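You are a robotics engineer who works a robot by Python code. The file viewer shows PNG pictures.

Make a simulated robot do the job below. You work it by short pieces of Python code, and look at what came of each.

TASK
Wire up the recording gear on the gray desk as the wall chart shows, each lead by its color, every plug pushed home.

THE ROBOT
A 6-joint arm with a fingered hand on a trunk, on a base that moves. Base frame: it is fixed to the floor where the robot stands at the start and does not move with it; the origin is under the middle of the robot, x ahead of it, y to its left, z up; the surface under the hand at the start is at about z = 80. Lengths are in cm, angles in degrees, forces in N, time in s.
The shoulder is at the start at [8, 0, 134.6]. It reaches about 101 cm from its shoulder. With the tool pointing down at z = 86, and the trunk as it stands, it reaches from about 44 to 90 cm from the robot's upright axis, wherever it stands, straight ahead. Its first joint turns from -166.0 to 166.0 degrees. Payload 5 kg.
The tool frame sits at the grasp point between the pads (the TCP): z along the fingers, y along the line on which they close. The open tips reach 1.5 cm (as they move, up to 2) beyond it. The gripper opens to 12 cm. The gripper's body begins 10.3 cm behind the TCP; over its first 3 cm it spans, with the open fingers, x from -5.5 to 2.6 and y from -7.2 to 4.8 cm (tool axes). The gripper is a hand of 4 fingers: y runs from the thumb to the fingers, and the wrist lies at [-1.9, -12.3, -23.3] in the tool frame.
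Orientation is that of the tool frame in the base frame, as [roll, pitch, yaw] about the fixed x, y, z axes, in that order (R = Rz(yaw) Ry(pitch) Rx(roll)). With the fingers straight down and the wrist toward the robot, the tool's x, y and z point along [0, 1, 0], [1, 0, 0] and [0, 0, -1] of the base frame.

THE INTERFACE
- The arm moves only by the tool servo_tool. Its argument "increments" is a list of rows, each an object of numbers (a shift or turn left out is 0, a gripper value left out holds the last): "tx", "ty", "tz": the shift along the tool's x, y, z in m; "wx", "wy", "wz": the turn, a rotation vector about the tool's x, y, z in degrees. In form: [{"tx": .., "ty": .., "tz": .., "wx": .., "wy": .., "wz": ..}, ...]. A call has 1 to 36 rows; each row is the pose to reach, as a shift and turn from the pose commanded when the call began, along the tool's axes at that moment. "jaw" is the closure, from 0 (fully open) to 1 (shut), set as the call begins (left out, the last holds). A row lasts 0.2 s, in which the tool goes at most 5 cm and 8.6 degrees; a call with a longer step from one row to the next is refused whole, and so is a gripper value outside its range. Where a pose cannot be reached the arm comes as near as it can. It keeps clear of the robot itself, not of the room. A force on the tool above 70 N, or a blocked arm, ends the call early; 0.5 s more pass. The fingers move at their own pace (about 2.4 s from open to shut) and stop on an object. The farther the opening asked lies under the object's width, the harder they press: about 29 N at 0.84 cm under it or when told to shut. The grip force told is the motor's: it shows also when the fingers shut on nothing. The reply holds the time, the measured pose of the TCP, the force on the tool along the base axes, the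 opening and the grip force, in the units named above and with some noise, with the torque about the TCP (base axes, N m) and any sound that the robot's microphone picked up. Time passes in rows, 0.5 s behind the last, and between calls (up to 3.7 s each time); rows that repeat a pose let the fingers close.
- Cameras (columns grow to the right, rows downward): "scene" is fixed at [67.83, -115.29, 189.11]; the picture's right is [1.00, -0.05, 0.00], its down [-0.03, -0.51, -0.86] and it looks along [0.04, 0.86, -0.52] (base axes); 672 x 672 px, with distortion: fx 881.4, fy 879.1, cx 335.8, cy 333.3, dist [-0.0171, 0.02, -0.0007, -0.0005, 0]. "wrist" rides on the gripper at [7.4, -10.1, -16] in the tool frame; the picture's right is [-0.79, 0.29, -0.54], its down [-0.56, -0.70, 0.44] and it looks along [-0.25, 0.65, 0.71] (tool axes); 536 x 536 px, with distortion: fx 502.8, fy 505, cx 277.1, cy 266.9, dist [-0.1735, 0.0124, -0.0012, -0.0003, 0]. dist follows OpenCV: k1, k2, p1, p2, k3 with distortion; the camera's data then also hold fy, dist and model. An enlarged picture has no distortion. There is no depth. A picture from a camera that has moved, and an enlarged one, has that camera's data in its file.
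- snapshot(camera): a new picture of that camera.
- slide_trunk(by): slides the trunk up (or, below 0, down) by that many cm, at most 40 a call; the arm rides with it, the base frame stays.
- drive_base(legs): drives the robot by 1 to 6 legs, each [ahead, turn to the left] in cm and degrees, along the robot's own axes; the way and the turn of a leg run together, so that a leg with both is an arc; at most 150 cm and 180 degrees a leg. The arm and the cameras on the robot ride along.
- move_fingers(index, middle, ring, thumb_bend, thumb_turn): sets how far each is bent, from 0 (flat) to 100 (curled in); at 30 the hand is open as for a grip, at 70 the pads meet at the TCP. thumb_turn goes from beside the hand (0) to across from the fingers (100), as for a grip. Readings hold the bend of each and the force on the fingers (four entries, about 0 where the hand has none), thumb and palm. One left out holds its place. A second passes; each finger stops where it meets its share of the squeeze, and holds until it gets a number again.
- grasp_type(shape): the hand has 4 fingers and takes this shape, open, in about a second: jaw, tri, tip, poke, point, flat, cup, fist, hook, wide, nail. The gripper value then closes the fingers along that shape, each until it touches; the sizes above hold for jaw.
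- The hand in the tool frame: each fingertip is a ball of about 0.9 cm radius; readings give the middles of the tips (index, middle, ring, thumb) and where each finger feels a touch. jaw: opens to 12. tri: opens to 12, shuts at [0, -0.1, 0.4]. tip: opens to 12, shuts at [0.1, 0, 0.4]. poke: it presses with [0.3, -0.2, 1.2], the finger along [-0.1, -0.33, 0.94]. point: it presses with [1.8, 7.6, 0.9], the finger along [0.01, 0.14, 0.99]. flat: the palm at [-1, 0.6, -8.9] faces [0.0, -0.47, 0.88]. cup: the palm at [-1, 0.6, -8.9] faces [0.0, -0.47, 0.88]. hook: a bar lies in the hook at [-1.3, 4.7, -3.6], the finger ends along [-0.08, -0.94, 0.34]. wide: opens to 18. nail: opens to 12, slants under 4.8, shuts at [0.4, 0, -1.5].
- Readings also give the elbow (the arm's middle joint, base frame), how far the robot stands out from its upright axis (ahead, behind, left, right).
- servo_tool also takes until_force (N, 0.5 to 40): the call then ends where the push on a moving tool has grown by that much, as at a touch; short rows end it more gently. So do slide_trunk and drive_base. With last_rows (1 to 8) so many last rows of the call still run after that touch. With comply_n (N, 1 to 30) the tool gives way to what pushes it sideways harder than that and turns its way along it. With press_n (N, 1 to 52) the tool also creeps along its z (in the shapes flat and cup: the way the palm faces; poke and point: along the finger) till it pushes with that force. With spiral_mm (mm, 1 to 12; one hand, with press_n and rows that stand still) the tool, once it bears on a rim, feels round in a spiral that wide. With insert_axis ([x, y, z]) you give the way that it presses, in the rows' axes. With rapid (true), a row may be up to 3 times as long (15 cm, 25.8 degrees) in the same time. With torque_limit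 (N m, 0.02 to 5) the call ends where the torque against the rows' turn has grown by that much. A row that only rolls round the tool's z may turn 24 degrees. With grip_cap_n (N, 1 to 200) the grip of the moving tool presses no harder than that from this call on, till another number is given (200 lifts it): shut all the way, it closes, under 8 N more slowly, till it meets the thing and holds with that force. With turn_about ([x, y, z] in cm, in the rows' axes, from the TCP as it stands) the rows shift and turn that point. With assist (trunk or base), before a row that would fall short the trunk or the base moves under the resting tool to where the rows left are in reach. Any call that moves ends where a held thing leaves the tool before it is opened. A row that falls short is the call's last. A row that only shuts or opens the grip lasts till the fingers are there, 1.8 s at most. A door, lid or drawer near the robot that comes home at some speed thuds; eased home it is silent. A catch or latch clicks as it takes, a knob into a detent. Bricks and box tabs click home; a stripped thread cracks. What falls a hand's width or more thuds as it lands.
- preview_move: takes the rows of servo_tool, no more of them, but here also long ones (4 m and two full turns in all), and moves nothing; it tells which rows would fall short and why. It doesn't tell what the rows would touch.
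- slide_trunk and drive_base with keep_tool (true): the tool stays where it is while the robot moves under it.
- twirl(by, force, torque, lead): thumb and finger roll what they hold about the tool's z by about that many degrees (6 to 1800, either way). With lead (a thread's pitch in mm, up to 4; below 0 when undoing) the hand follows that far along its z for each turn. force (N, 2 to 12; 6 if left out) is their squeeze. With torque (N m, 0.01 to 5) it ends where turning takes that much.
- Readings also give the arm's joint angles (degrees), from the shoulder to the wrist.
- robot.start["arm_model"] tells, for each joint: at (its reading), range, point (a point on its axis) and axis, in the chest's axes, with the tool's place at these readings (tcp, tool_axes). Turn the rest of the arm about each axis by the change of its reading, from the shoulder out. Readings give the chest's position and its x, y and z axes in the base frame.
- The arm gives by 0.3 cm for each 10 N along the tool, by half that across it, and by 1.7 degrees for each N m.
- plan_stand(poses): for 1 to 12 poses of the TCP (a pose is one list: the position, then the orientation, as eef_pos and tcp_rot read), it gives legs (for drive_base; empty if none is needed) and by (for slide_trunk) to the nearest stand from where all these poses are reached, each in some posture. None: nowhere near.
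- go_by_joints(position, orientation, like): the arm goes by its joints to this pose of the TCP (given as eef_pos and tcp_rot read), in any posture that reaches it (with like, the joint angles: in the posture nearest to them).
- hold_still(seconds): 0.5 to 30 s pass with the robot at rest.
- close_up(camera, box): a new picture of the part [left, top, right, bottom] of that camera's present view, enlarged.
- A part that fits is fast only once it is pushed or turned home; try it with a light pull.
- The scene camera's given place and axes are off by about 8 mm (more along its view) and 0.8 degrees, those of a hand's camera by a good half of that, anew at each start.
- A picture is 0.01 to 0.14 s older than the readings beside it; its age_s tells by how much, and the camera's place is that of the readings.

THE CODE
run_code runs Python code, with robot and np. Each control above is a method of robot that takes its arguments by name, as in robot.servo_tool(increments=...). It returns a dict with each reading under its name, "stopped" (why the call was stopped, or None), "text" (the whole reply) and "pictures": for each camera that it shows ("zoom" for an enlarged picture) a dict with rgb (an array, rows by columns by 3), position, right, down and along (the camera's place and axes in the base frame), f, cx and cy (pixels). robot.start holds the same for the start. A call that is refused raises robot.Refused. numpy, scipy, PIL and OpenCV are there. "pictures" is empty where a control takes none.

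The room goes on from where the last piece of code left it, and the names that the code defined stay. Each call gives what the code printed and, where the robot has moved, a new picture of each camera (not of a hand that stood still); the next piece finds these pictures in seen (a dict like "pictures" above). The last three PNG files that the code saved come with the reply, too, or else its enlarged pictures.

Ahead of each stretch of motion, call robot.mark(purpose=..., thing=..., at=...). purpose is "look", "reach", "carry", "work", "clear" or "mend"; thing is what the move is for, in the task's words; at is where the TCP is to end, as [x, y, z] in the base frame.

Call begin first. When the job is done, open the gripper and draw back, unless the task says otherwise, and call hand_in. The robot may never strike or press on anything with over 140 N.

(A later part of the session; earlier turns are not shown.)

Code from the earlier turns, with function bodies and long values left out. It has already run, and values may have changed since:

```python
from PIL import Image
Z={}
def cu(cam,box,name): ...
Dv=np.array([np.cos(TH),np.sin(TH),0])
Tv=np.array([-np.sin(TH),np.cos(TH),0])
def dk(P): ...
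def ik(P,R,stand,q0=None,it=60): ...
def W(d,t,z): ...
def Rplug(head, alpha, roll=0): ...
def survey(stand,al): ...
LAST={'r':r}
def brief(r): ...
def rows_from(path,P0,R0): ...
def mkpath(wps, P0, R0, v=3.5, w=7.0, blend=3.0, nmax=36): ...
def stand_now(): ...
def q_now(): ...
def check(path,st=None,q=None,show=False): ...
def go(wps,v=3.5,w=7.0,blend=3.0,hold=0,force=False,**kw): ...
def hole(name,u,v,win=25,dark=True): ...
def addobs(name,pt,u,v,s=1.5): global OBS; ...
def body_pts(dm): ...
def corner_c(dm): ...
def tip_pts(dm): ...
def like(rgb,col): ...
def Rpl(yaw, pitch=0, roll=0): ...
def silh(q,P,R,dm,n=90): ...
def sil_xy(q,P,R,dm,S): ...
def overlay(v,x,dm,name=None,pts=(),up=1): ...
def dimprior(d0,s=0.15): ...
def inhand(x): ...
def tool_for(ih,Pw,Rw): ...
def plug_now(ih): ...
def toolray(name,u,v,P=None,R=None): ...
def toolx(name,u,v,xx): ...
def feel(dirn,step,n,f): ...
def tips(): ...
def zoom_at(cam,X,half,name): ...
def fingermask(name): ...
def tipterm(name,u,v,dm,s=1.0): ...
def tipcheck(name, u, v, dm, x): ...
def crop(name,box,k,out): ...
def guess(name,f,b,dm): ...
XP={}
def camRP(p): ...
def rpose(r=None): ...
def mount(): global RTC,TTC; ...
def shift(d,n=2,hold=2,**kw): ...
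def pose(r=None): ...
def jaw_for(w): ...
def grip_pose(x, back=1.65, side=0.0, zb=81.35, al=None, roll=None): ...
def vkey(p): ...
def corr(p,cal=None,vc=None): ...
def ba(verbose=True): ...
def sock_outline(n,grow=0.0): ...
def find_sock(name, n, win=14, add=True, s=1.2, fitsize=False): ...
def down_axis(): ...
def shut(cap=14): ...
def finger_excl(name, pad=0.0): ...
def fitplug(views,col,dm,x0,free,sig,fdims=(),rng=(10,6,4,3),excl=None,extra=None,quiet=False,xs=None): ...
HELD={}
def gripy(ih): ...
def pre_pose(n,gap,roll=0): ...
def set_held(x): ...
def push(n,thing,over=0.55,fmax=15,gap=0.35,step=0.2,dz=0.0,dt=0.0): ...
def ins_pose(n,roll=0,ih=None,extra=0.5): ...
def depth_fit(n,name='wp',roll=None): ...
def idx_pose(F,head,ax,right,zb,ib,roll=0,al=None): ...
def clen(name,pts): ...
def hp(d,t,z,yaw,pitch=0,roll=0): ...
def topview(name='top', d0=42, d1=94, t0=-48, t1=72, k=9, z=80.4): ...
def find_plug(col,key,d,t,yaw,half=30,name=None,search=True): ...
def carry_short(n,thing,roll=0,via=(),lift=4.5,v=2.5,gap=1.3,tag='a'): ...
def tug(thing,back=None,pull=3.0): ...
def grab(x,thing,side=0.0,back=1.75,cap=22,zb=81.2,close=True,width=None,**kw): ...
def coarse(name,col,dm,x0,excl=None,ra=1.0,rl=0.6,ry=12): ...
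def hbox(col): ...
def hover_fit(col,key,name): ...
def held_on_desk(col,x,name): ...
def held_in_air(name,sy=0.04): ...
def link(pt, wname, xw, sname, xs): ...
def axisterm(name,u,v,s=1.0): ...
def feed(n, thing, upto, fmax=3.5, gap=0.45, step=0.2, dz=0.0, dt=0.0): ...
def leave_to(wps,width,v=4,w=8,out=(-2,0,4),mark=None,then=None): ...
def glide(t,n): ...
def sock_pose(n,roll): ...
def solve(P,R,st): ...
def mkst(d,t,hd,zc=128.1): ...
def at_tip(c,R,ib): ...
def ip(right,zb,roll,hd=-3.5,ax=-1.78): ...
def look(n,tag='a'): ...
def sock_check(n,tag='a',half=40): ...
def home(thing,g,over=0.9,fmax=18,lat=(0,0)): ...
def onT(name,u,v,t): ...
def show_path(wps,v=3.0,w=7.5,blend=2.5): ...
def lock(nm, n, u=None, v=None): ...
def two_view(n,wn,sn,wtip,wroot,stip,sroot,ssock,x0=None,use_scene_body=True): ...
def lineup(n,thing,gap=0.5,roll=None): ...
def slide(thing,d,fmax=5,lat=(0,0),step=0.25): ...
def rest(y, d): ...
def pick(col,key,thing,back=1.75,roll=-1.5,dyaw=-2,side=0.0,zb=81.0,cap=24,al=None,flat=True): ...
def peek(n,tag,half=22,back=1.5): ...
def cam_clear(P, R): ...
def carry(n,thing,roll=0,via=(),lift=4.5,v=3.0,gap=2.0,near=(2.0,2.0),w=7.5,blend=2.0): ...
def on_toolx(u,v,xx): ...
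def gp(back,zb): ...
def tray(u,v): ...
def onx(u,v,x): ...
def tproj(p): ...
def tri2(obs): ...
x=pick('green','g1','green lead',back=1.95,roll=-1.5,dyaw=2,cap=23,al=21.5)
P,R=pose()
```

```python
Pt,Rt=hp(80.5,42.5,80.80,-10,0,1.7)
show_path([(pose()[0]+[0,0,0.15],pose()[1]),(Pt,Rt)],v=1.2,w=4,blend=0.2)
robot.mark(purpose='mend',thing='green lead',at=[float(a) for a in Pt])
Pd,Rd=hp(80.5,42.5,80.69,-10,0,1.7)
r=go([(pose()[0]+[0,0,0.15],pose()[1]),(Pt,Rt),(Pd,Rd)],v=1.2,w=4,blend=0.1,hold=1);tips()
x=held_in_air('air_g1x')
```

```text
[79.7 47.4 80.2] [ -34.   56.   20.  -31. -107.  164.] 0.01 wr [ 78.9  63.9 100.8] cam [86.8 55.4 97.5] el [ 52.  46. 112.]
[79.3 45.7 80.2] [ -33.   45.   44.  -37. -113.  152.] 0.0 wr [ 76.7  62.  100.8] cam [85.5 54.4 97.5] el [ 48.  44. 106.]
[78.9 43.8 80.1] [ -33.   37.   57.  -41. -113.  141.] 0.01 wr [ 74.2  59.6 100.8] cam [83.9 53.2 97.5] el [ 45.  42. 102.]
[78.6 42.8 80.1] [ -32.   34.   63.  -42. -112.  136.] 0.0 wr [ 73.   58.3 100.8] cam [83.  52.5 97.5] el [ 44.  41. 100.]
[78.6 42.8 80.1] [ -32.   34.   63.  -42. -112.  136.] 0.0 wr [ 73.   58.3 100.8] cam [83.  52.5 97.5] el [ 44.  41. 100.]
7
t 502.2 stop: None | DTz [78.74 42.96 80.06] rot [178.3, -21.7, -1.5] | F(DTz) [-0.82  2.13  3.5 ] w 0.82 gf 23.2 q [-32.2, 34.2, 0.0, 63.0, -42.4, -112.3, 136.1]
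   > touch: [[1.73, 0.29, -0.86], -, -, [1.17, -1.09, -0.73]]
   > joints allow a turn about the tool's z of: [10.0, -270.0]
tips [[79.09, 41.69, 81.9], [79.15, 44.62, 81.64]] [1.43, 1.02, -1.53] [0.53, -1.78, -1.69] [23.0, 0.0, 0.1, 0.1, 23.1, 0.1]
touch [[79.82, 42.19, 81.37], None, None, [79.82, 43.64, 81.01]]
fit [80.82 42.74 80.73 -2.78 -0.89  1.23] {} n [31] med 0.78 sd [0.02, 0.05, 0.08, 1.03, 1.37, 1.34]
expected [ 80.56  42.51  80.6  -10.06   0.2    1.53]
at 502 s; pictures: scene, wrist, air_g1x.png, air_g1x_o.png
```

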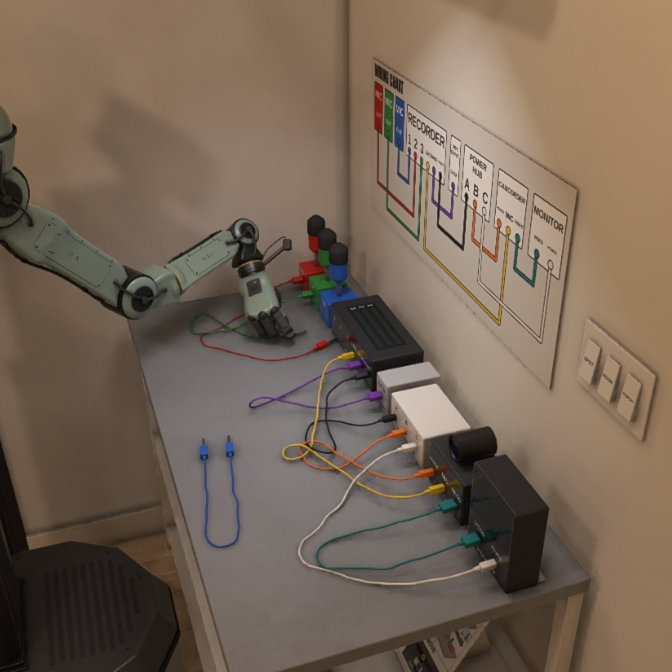

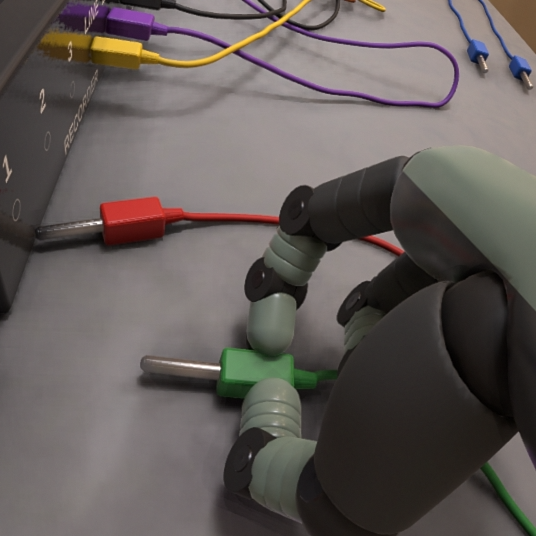

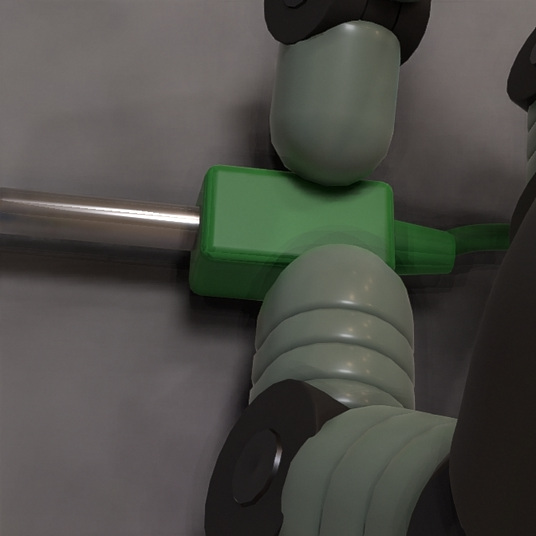

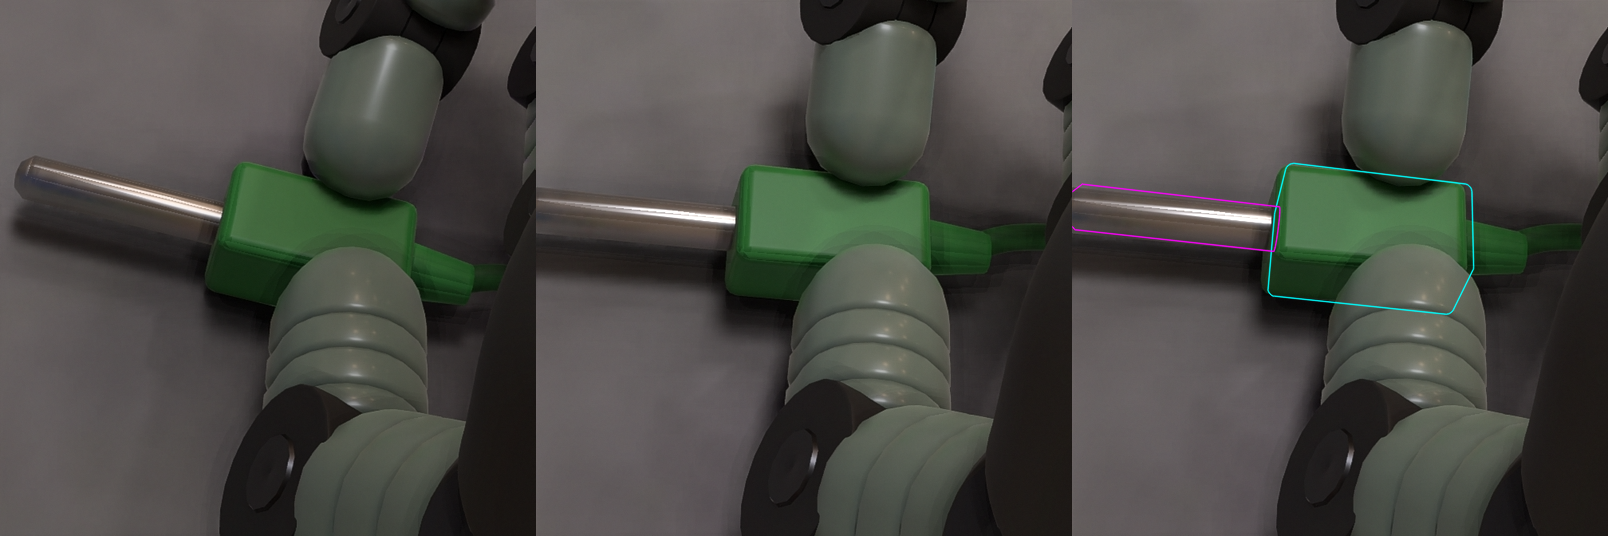

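```python
XP['g1']=np.array([80.95,42.75,80.69,-1.5,0,0])
xh=XP['g1'].copy();c=W(*xh[:3])+Rpl(xh[3])@[-1.95,0,0];xh[:3]=dk(c);xh[3]+=4
Ph,Rh=grip_pose(xh,0,0,81.9,roll=-5,al=25)
robot.mark(purpose='mend',thing='green lead',at=[float(a) for a in Ph])
brief(robot.servo_tool(increments=[dict(tx=0)],jaw=jaw_for(2.45)))
r=go([(Ph,Rh)],v=0.6,w=5,hold=1);tips()
y=hover_fit('green','g1','h_g1')
```

```text
t 503.7 stop: None | DTz [78.5  42.77 79.82] rot [178.2, -21.7, -1.4] | F(DTz) [ 0.47 -0.87  0.7 ] w 2.52 gf 0.0 q [-32.2, 34.2, 0.0, 62.7, -42.4, -112.2, 136.2]
   > mean force: [-0.14, -0.01, 1.48]
   > joints allow a turn about the tool's z of: [10.0, -270.0]
t 505.5 stop: None | DTz [79.54 42.7  80.32] rot [175.1, -24.7, 21.6] | F(DTz) [ 0.08 -0.76  1.2 ] w 2.49 gf 0.1 q [-33.2, 24.1, 0.0, 78.4, -48.5, -100.4, 117.0]
   > joints allow a turn about the tool's z of: [50.0, -260.0]
tips [[79.4, 40.61, 81.89], [79.09, 45.1, 81.86]] [0.33, 2.16, -1.39] [0.38, -2.33, -1.73] [0.0, 0.0, 0.1, 0.0, 0.1, 0.0]
fit [ 81.08  42.1   80.69 -15.82   0.     0.  ] {} n [31] med 1.02 sd [0.01, 0.03, 1.46]
moved by [  0.13  -0.65   0.   -14.32   0.     0.  ]
Traceback (most recent call last):
  File "code214", line 7, in <module>
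    y=hover_fit('green','g1','h_g1')
  File "code76", line 19, in hover_fit
    assert np.linalg.norm(y[:2]-x[:2])<0.8 and abs(y[3]-x[3])<8,'plug moved'
           ^^^^^^^^^^^^^^^^^^^^^^^^^^^^^^^^^^^^^^^^^^^^^^^^^^^^
AssertionError: plug moved
at 506 s; pictures: scene, wrist, h_g1.png, h_g1_o.png
```

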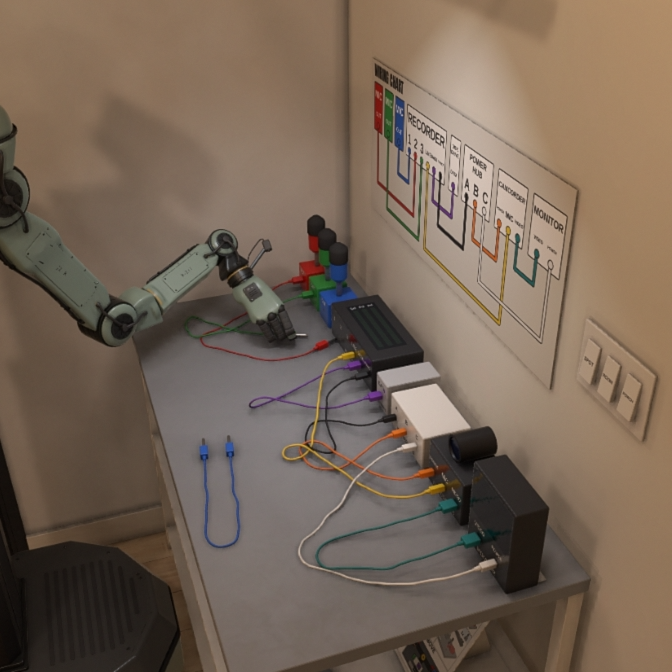

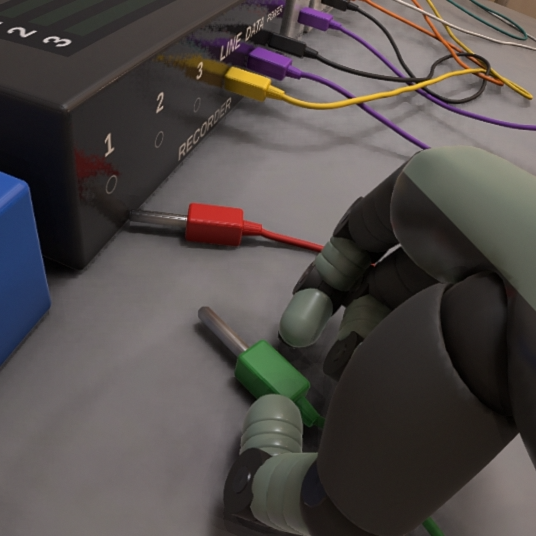

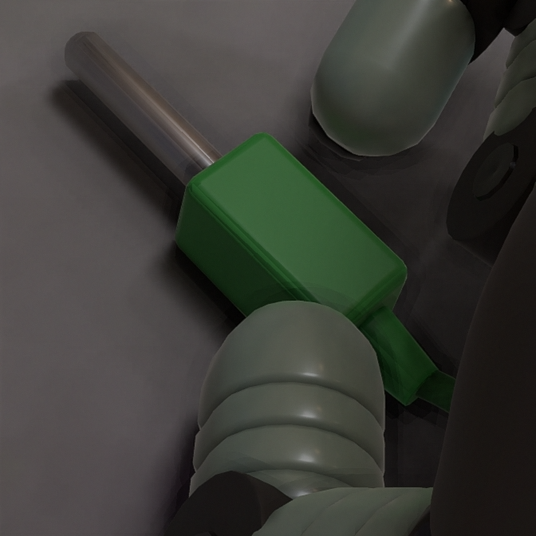

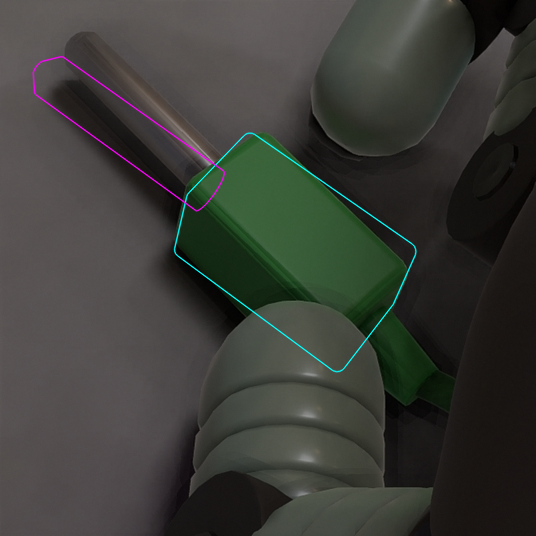

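```python
XP['g1']=np.array([81.0,41.95,80.69,-26,0,0]);y=hover_fit('green','g1','h_g1')
ims=[np.array(Image.open(sock_check(n,'g')+'_o.png')) for n in('R1','R2','R3')]
Image.fromarray(np.hstack(ims)).save('socks.png')
```

```text
fit [ 81.02  41.93  80.69 -26.01   0.     0.  ] {} n [58] med 0.33 sd [0.01, 0.01, 0.49]
moved by [ 0.02 -0.02  0.   -0.01  0.    0.  ]
at 506 s; pictures: w_R3_g.png, w_R3_g_o.png, socks.png
```

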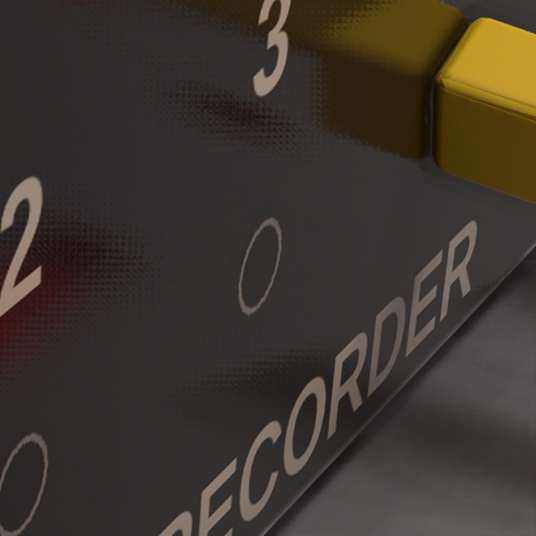

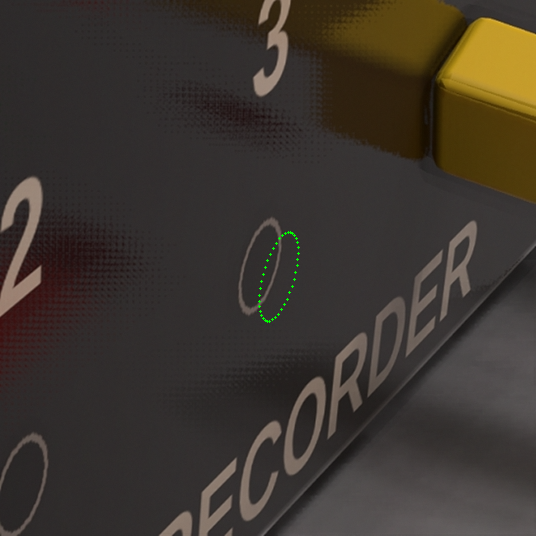

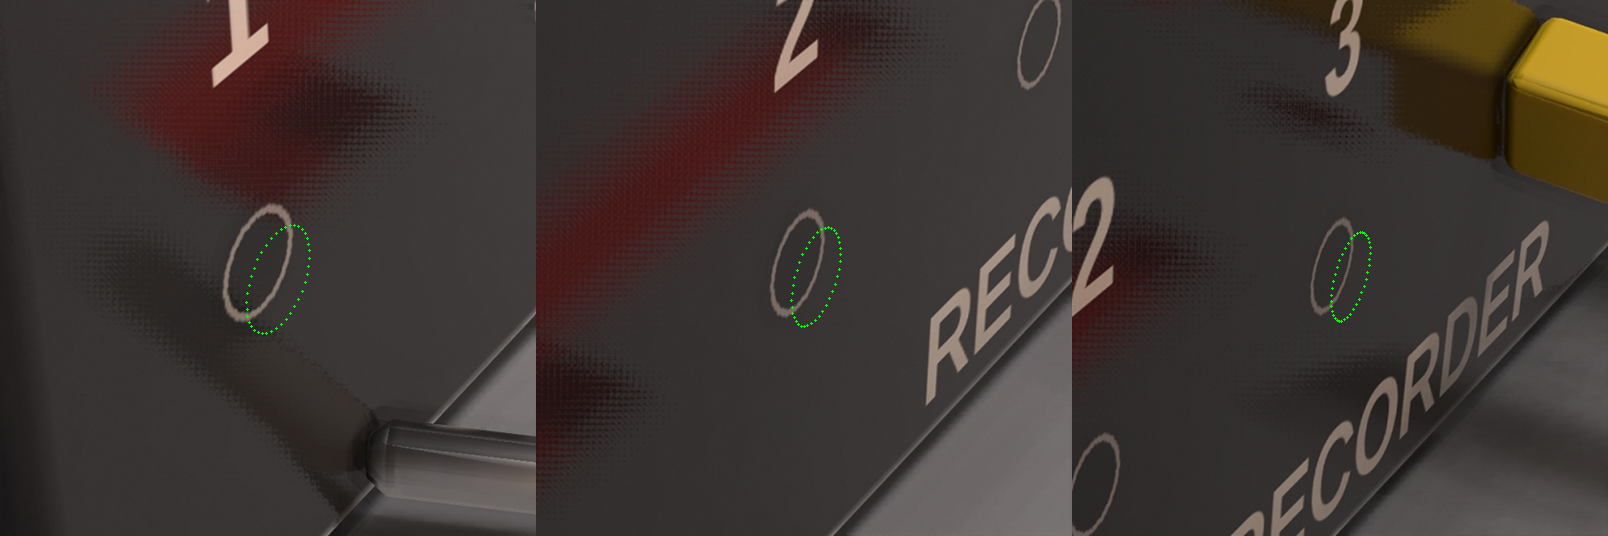

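```python
x=pick('green','g1','green lead',back=1.95,roll=-5,dyaw=7,cap=23,al=25,zb=81.1);print(x)
P,R=pose();print('hand heading',np.degrees(np.arctan2(R[:,0]@Tv,R[:,0]@Dv)))
for ro in(-16,-13,-10,-7):
    Pi,Ri=ins_pose('R3',ro,extra=0.5);print(ro,cam_clear(Pi,Ri),solve(Pi,Ri,stand_now())[:2])
```

```text
t 507.2 stop: None | DTz [79.54 42.59 79.7 ] rot [174.5, -25.2, 0.2] | F(DTz) [ 0.09 -1.07  2.5 ] w 2.49 gf 0.1 q [-33.2, 35.4, 0.0, 57.8, -46.3, -110.0, 139.1]
   > touch: [-, -, -, [-0.27, -2.58, -0.71]]
   > joints allow a turn about the tool's z of: [30.0, -300.0]
tips [[78.54, 40.7, 81.24], [79.78, 44.82, 81.12]] [0.33, 2.16, -1.39] [0.29, -2.13, -1.69] [0.0, 0.0, 0.0, 0.0, 2.3, 0.0]
touch [None, None, None, [79.81, 45.18, 79.96]]
t 509.8 stop: None | DTz [79.4  42.67 79.61] rot [174.5, -25.2, 0.2] | F(DTz) [0.03 1.14 3.3 ] w 0.78 gf 23.4 q [-33.2, 35.5, 0.0, 57.6, -46.2, -109.9, 139.2]
   > mean force: [0.3, 0.05, 3.08]
   > touch: [[0.62, 0.57, -1.15], -, -, [0.32, -1.02, -1.23]]
   > joints allow a turn about the tool's z of: [30.0, -300.0]
tips [[79.19, 41.64, 81.34], [79.51, 44.42, 81.24]] [0.77, 1.14, -1.38] [0.28, -1.6, -1.76] [20.0, 0.0, 0.0, 0.0, 21.8, 0.0]
touch [[79.33, 42.16, 81.02], None, None, [79.56, 43.76, 80.83]]
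fit [ 81.03  42.33  80.69 -11.2   -0.18   0.97] {'L': 2.806, 'w': 1.446, 'h': 1.442} n [44] med 0.39 sd [0.01, 0.02, 0.02, 0.7, 0.63, 1.87, 0.02, 0.02, 0.02]
in hand [ 1.91 -0.17 -0.25] touch [[0.62, 0.57, -1.15], None, None, [0.32, -1.02, -1.23]]
[ 81.03  42.33  80.69 -11.2   -0.18   0.97]
hand heading -16.694049376160024
-16 (np.float64(0.22), array([89.6, 45. , 95.1])) (array([-22.45,  36.62,  51.5 , -64.11, -94.21, 122.96]), np.float64(0.004805012906336816))
-13 (np.float64(0.21), array([89.6, 44.4, 95.9])) (array([-21.85,  35.82,  54.67, -61.43, -94.23, 121.52]), np.float64(0.0014679674163000649))
-10 (np.float64(0.22), array([89.6, 43.7, 96.7])) (array([-21.19,  35.13,  57.59, -58.71, -94.31, 120.23]), np.float64(0.00042242044477497386))
-7 (np.float64(0.44), array([89.6, 43. , 97.4])) (array([-20.48,  34.51,  60.27, -55.94, -94.43, 119.07]), np.float64(0.00022851988898025893))
at 510 s; pictures: scene, wrist, hd_g1.png, hd_g1_o.png
```

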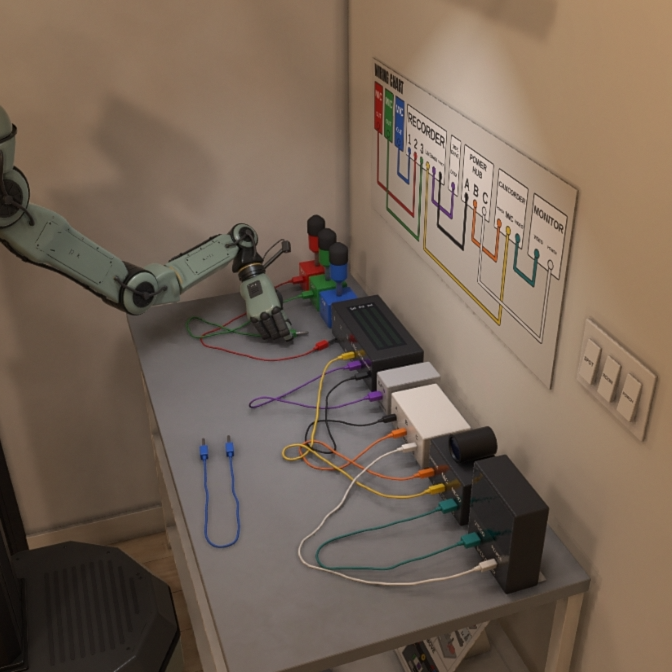

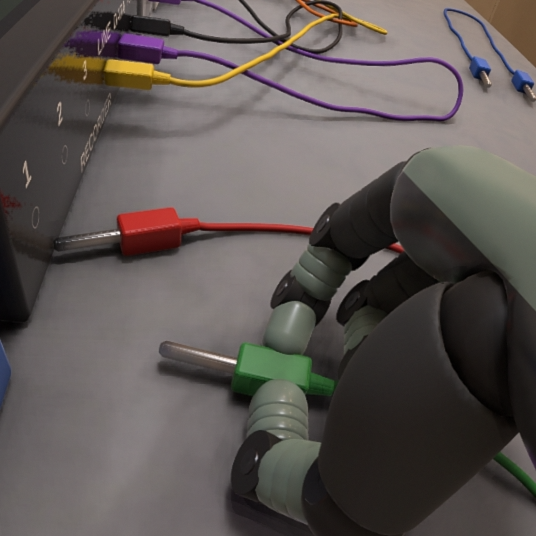

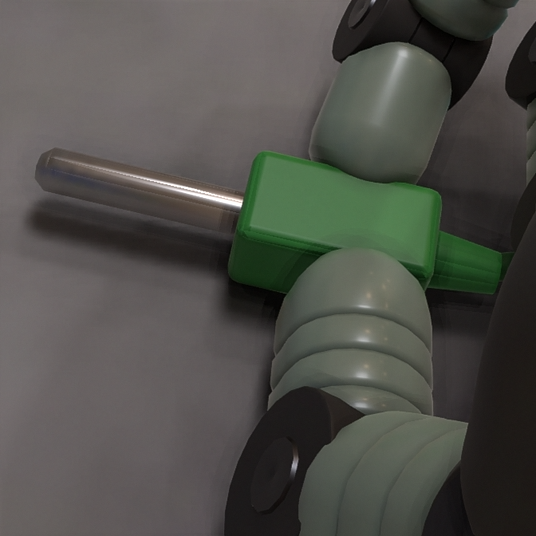

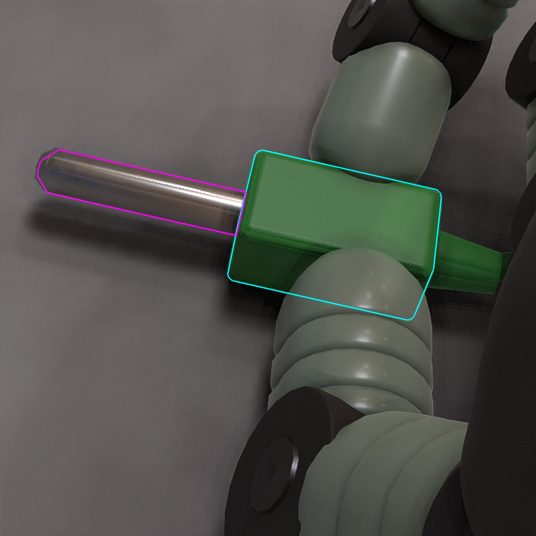

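```python
via=[hp(81.5,35,85.2,-6,0,-4)]
Pt,Rt=pre_pose('R3',1.5,-8);P0,R0=pose()
show_path([(P0+[0,0,3.5],R0)]+via+[(Pt-1.5*Dv+[0,0,1],Rt),(Pt,Rt)],v=2.5,w=7.5,blend=1.5)
r=carry('R3','green lead',roll=-8,via=via,lift=3.5,v=2.5,gap=1.5,near=(1.5,1.0),blend=1.5)
wn,sn=peek('R3','a',half=24,back=2.5)
```

```text
[79.4 42.6 80.3] [ -33.   36.   59.  -47. -111.  138.] 0.01 wr [72.9 59.7 99.4] cam [83.1 53.6 97. ] el [ 44.  41. 101.]
[79.5 41.3 83.3] [ -32.   34.   66.  -49. -114.  132.] 0.0 wr [ 72.7  58.5 102.2] cam [83.  52.6 99.8] el [ 44.  41. 100.]
[79.8 36.6 84. ] [ -29.   30.   73.  -54. -111.  124.] 0.0 wr [ 72.1  54.5 101.9] cam [82.7 49.  99.8] el [42. 38. 98.]
[80.8 32.1 83.8] [ -26.   26.   77.  -57. -106.  117.] 0.0 wr [ 71.9  50.3 100.9] cam [82.8 45.5 99. ] el [41. 36. 97.]
[82.6 29.3 82.8] [ -23.   26.   75.  -58. -100.  115.] 0.0 wr [72.9 47.5 99.3] cam [84.  43.2 97.5] el [41. 35. 97.]
[83.2 29.3 82.5] [-22.  27.  73. -58. -99. 116.] 0.01 wr [73.4 47.5 98.9] cam [84.6 43.2 97.2] el [42. 35. 97.]
10
t 512.3 stop: None | DTz [83.16 29.06 82.28] rot [164.3, -25.9, 15.3] | F(DTz) [-0.84  0.67 -0.6 ] w 0.77 gf 10.8 q [-22.4, 26.8, 0.0, 72.4, -57.8, -98.9, 116.1]
   > touch: [[0.51, 0.59, -1.33], -, -, [0.19, -1.05, -1.38]]
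   > joints allow a turn about the tool's z of: [60.0, -260.0]
tips [[82.93, 28.25, 83.99], [83.12, 31.18, 83.54]] [0.5, 1.22, -1.36] [0.41, -1.73, -1.72] [9.9, 0.1, 0.0, 0.0, 10.0, 0.0]
touch [[83.04, 28.85, 83.81], None, None, [82.97, 30.44, 83.32]]
rigid [84.86 29.24 83.3  -0.38 -0.   -8.29]
at 512 s; pictures: scene, wrist, sc_R3a.png, air_R3a_o.png, sc_R3a_o.png
```

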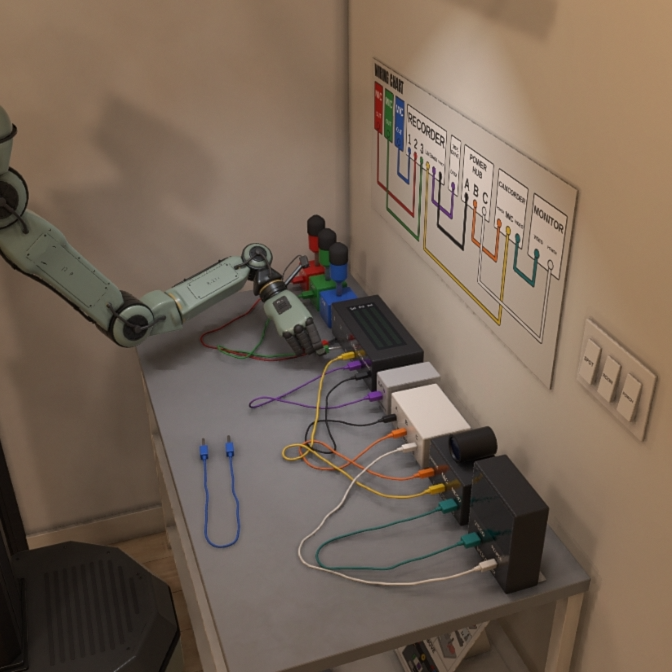

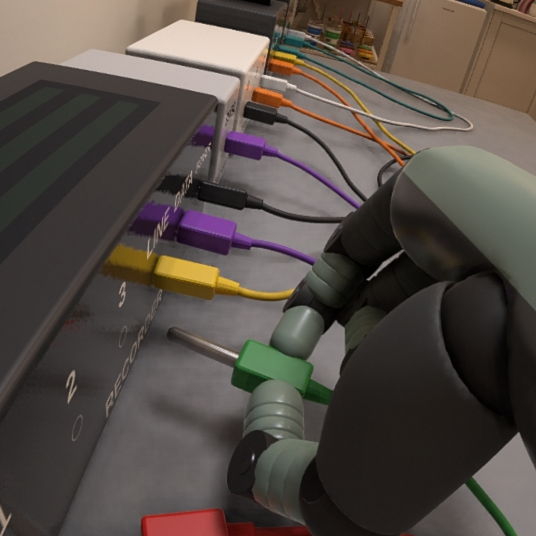

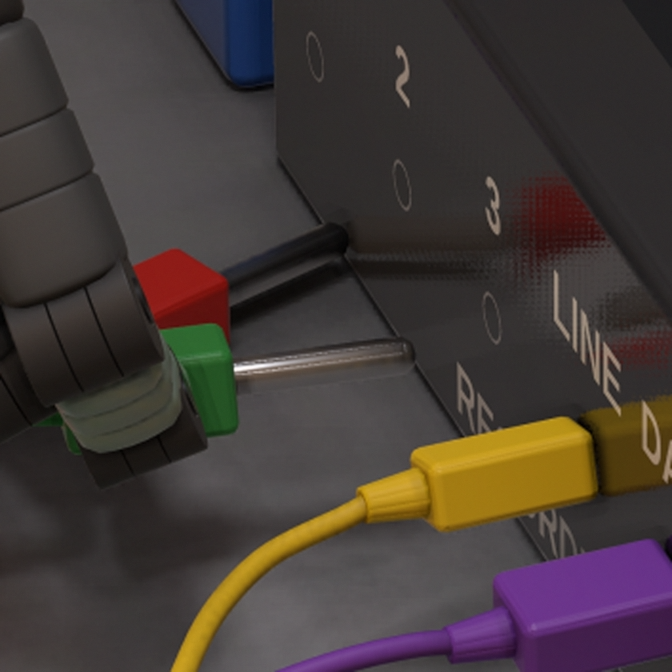

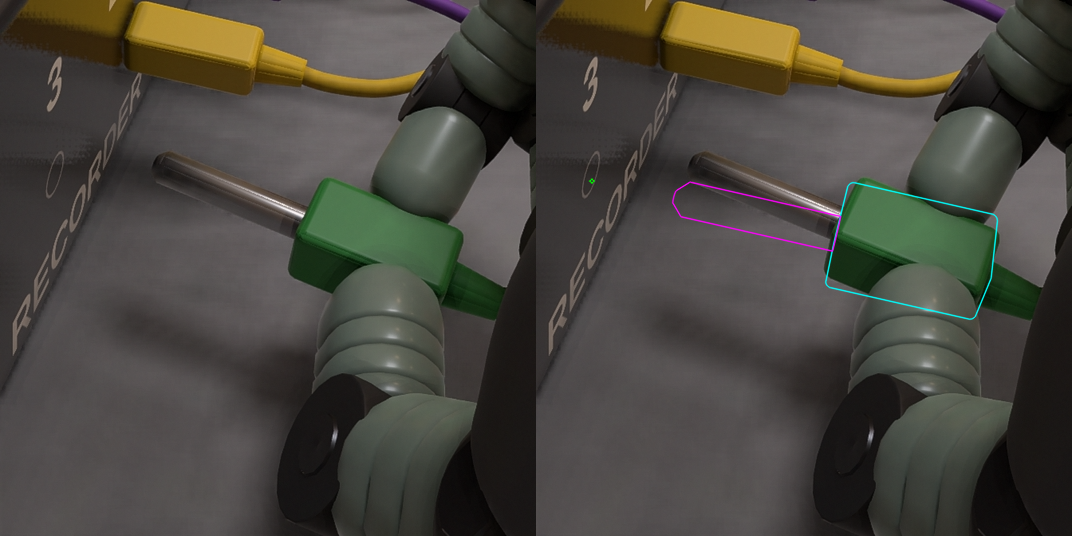

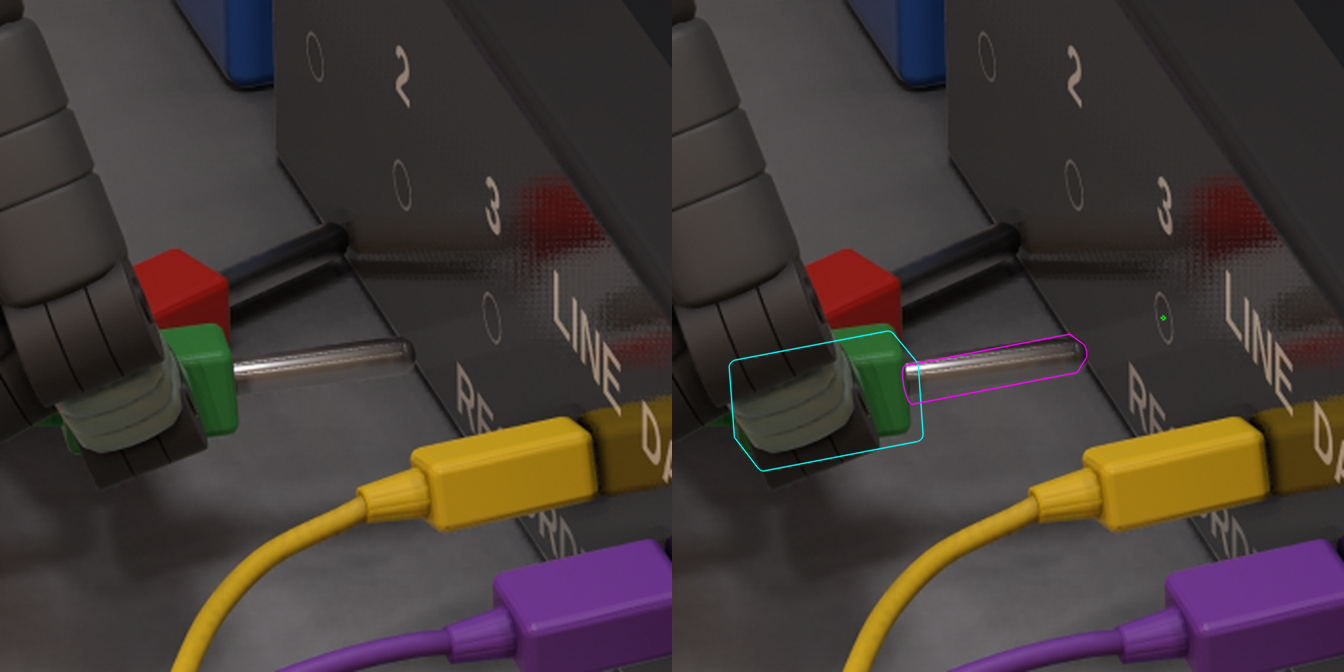

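```python
lock(wn,'R3',55,174)
x0=plug_now(HELD['ih']);x0[3]-=10;x0[0]-=0.1
xg=two_view('R3',wn,sn,(172,170),(297,222),(397,356),(238,377),(492,318),x0=x0)
for ro in(-11,-8):
    Pi,Ri=ins_pose('R3',ro,extra=0.5);print(ro,cam_clear(Pi,Ri))
```

```text
lock [-0.04  0.07 -0.08] resid [0. 0.]
scene offset [1.12 0.48]
fit [ 84.78  29.27  83.43 -10.5    2.63 -10.13] {} n [39] med 0.44 sd [0.01, 0.01, 0.01, 0.47, 0.4, 2.12]
resid [-1.6 -0.7  0.7 -0.8  0.4  0.1 -2.2] tip [87.73 28.73 83.57] socket [89.31 29.45 83.48]
-11 (np.float64(2.33), array([87.8, 43.2, 96.9]))
-8 (np.float64(2.56), array([87.8, 42.5, 97.6]))
at 512 s; pictures: air_R3a_o.png, sc_R3a_o.png
```

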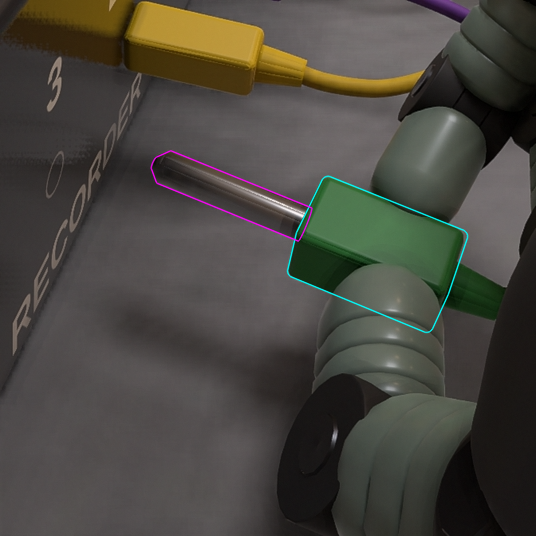

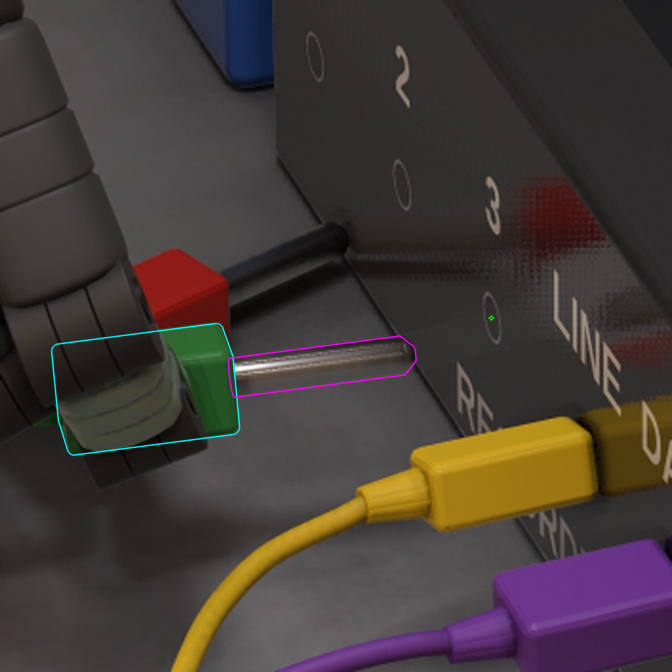

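```python
lineup('R3','green lead',0.5,roll=-10)
wn,sn=peek('R3','b',half=20,back=2.0)
```

```text
t 514.1 stop: None | DTz [84.27 29.   82.37] rot [165.0, -22.9, 25.7] | F(DTz) [-0.93  0.38 -0.7 ] w 0.77 gf 10.5 q [-20.7, 23.7, 0.0, 78.7, -55.1, -92.2, 104.7]
   > touch: [[0.51, 0.62, -1.36], -, -, [0.25, -0.92, -1.38]]
   > joints allow a turn about the tool's z of: [70.0, -260.0]
tips [[84.14, 28.16, 84.02], [83.77, 31.08, 83.61]] [0.5, 1.22, -1.36] [0.41, -1.73, -1.72] [10.0, 0.0, 0.0, 0.0, 9.9, 0.0]
touch [[84.12, 28.75, 83.89], None, None, [83.8, 30.21, 83.43]]
rigid [85.74 29.51 83.39  0.08 -0.33 -9.93]
at 514 s; pictures: scene, wrist, sc_R3b.png, air_R3b_o.png, sc_R3b_o.png
```

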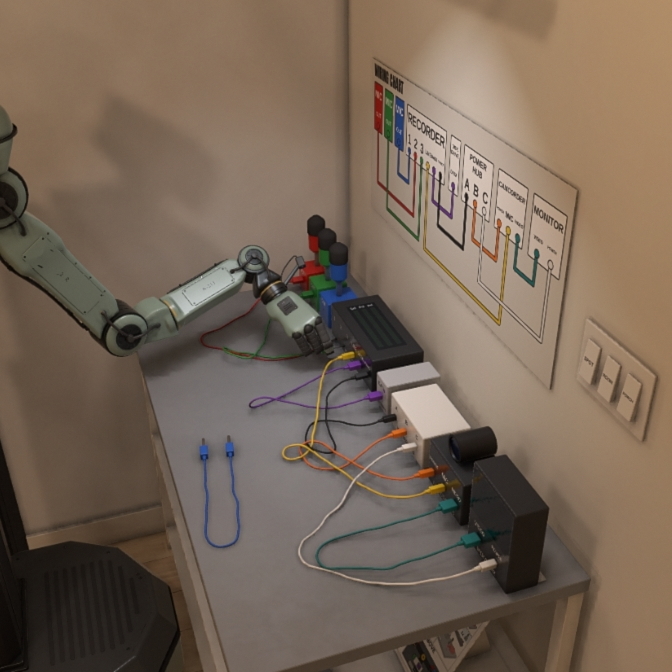

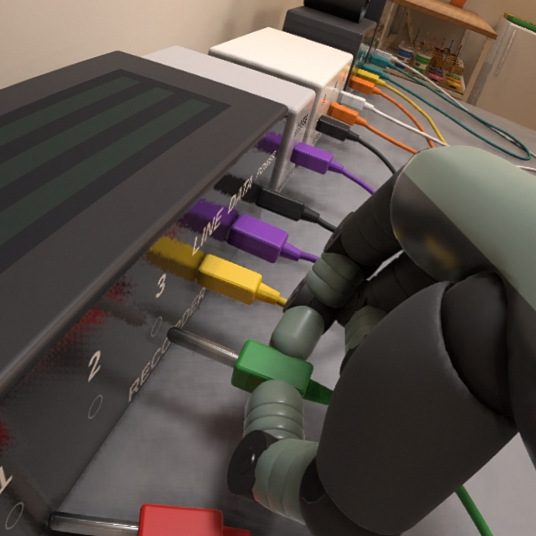

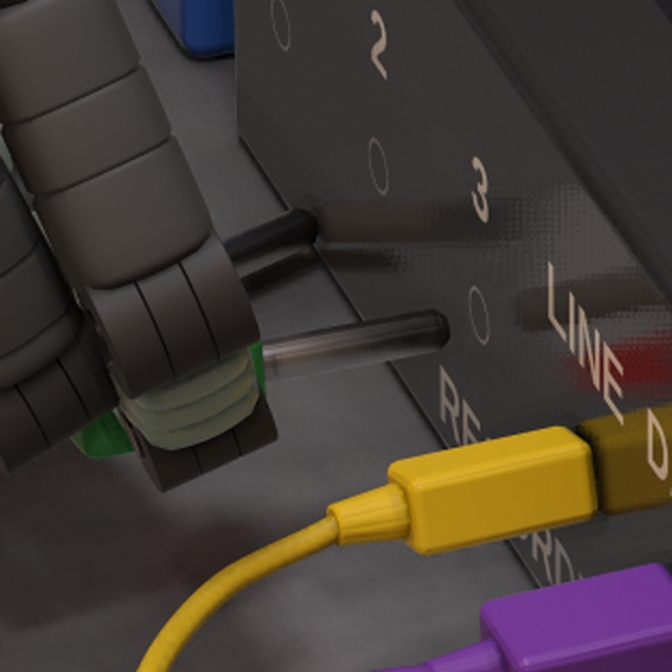

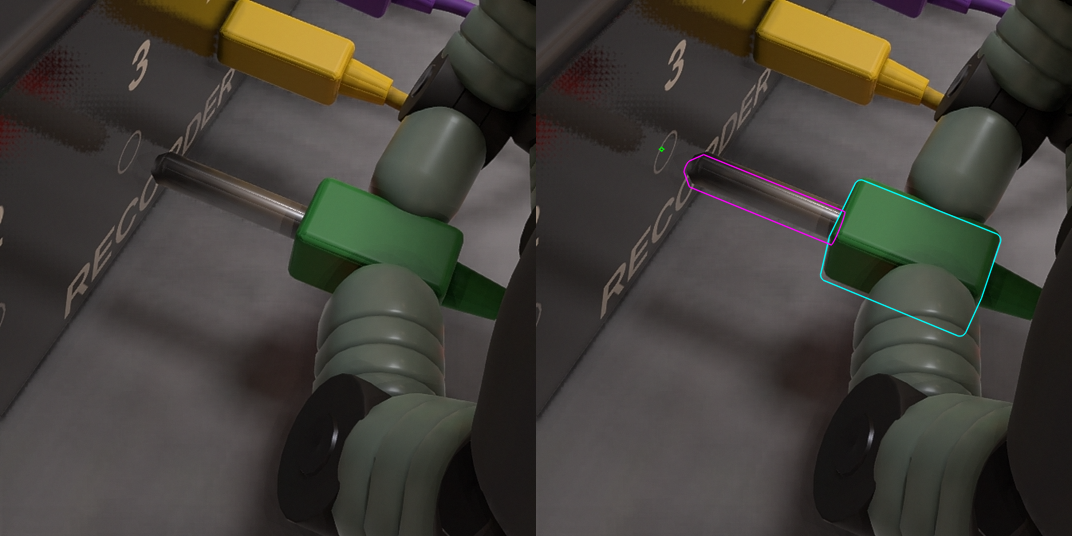

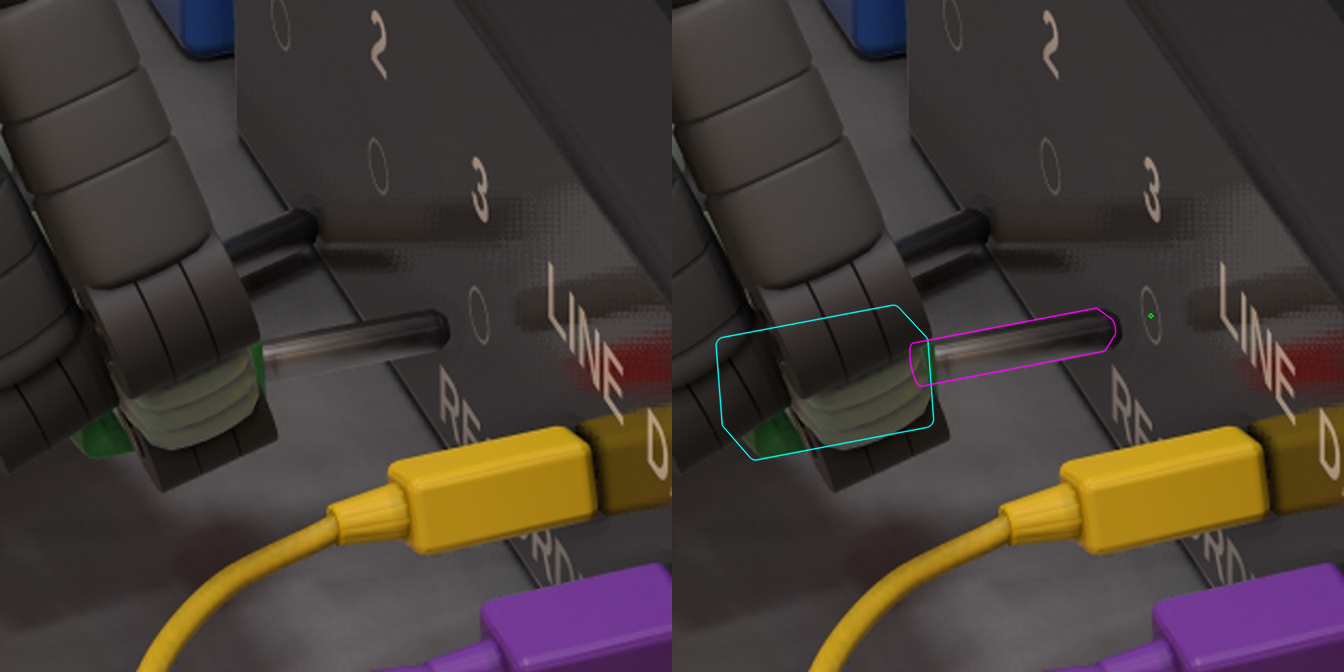

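```python
r=slide('green lead',2.9,fmax=4,lat=(0.0,0.09),step=0.25)
wn,sn=peek('R3','c',half=20,back=2.0)
```

```text
t 516.6 stop: stopped in row 10: the force on the tool changed by as much as was asked; the commanded pose now lies on the row's line, as far along as the tool got | DTz [86.2  29.16 82.48] rot [164.9, -22.9, 25.7] | F(DTz) [ 1.77 -0.01  0.8 ] w 0.77 gf 18.2 q [-20.1, 26.4, 0.0, 74.5, -55.0, -90.8, 105.6]
   > touch: [[0.28, 0.61, -1.16], -, -, [0.08, -0.99, -1.19]]
   > joints allow a turn about the tool's z of: [70.0, -260.0]
   > stopped in row 10: the force on the tool changed by as much as was asked; the commanded pose now lies on the row's line, as far along as the tool got
tips [[86.06, 28.17, 84.18], [85.69, 31.09, 83.76]] [0.5, 1.22, -1.36] [0.41, -1.73, -1.72] [16.1, 0.0, 0.0, 0.0, 16.2, 0.0]
touch [[85.92, 28.69, 83.77], None, None, [85.64, 30.22, 83.33]]
rigid [ 87.66  29.51  83.54   0.    -0.4  -10.03] went 1.92
rigid [ 87.66  29.51  83.54   0.    -0.4  -10.03]
at 517 s; pictures: scene, wrist, sc_R3c.png, air_R3c_o.png, sc_R3c_o.png
```

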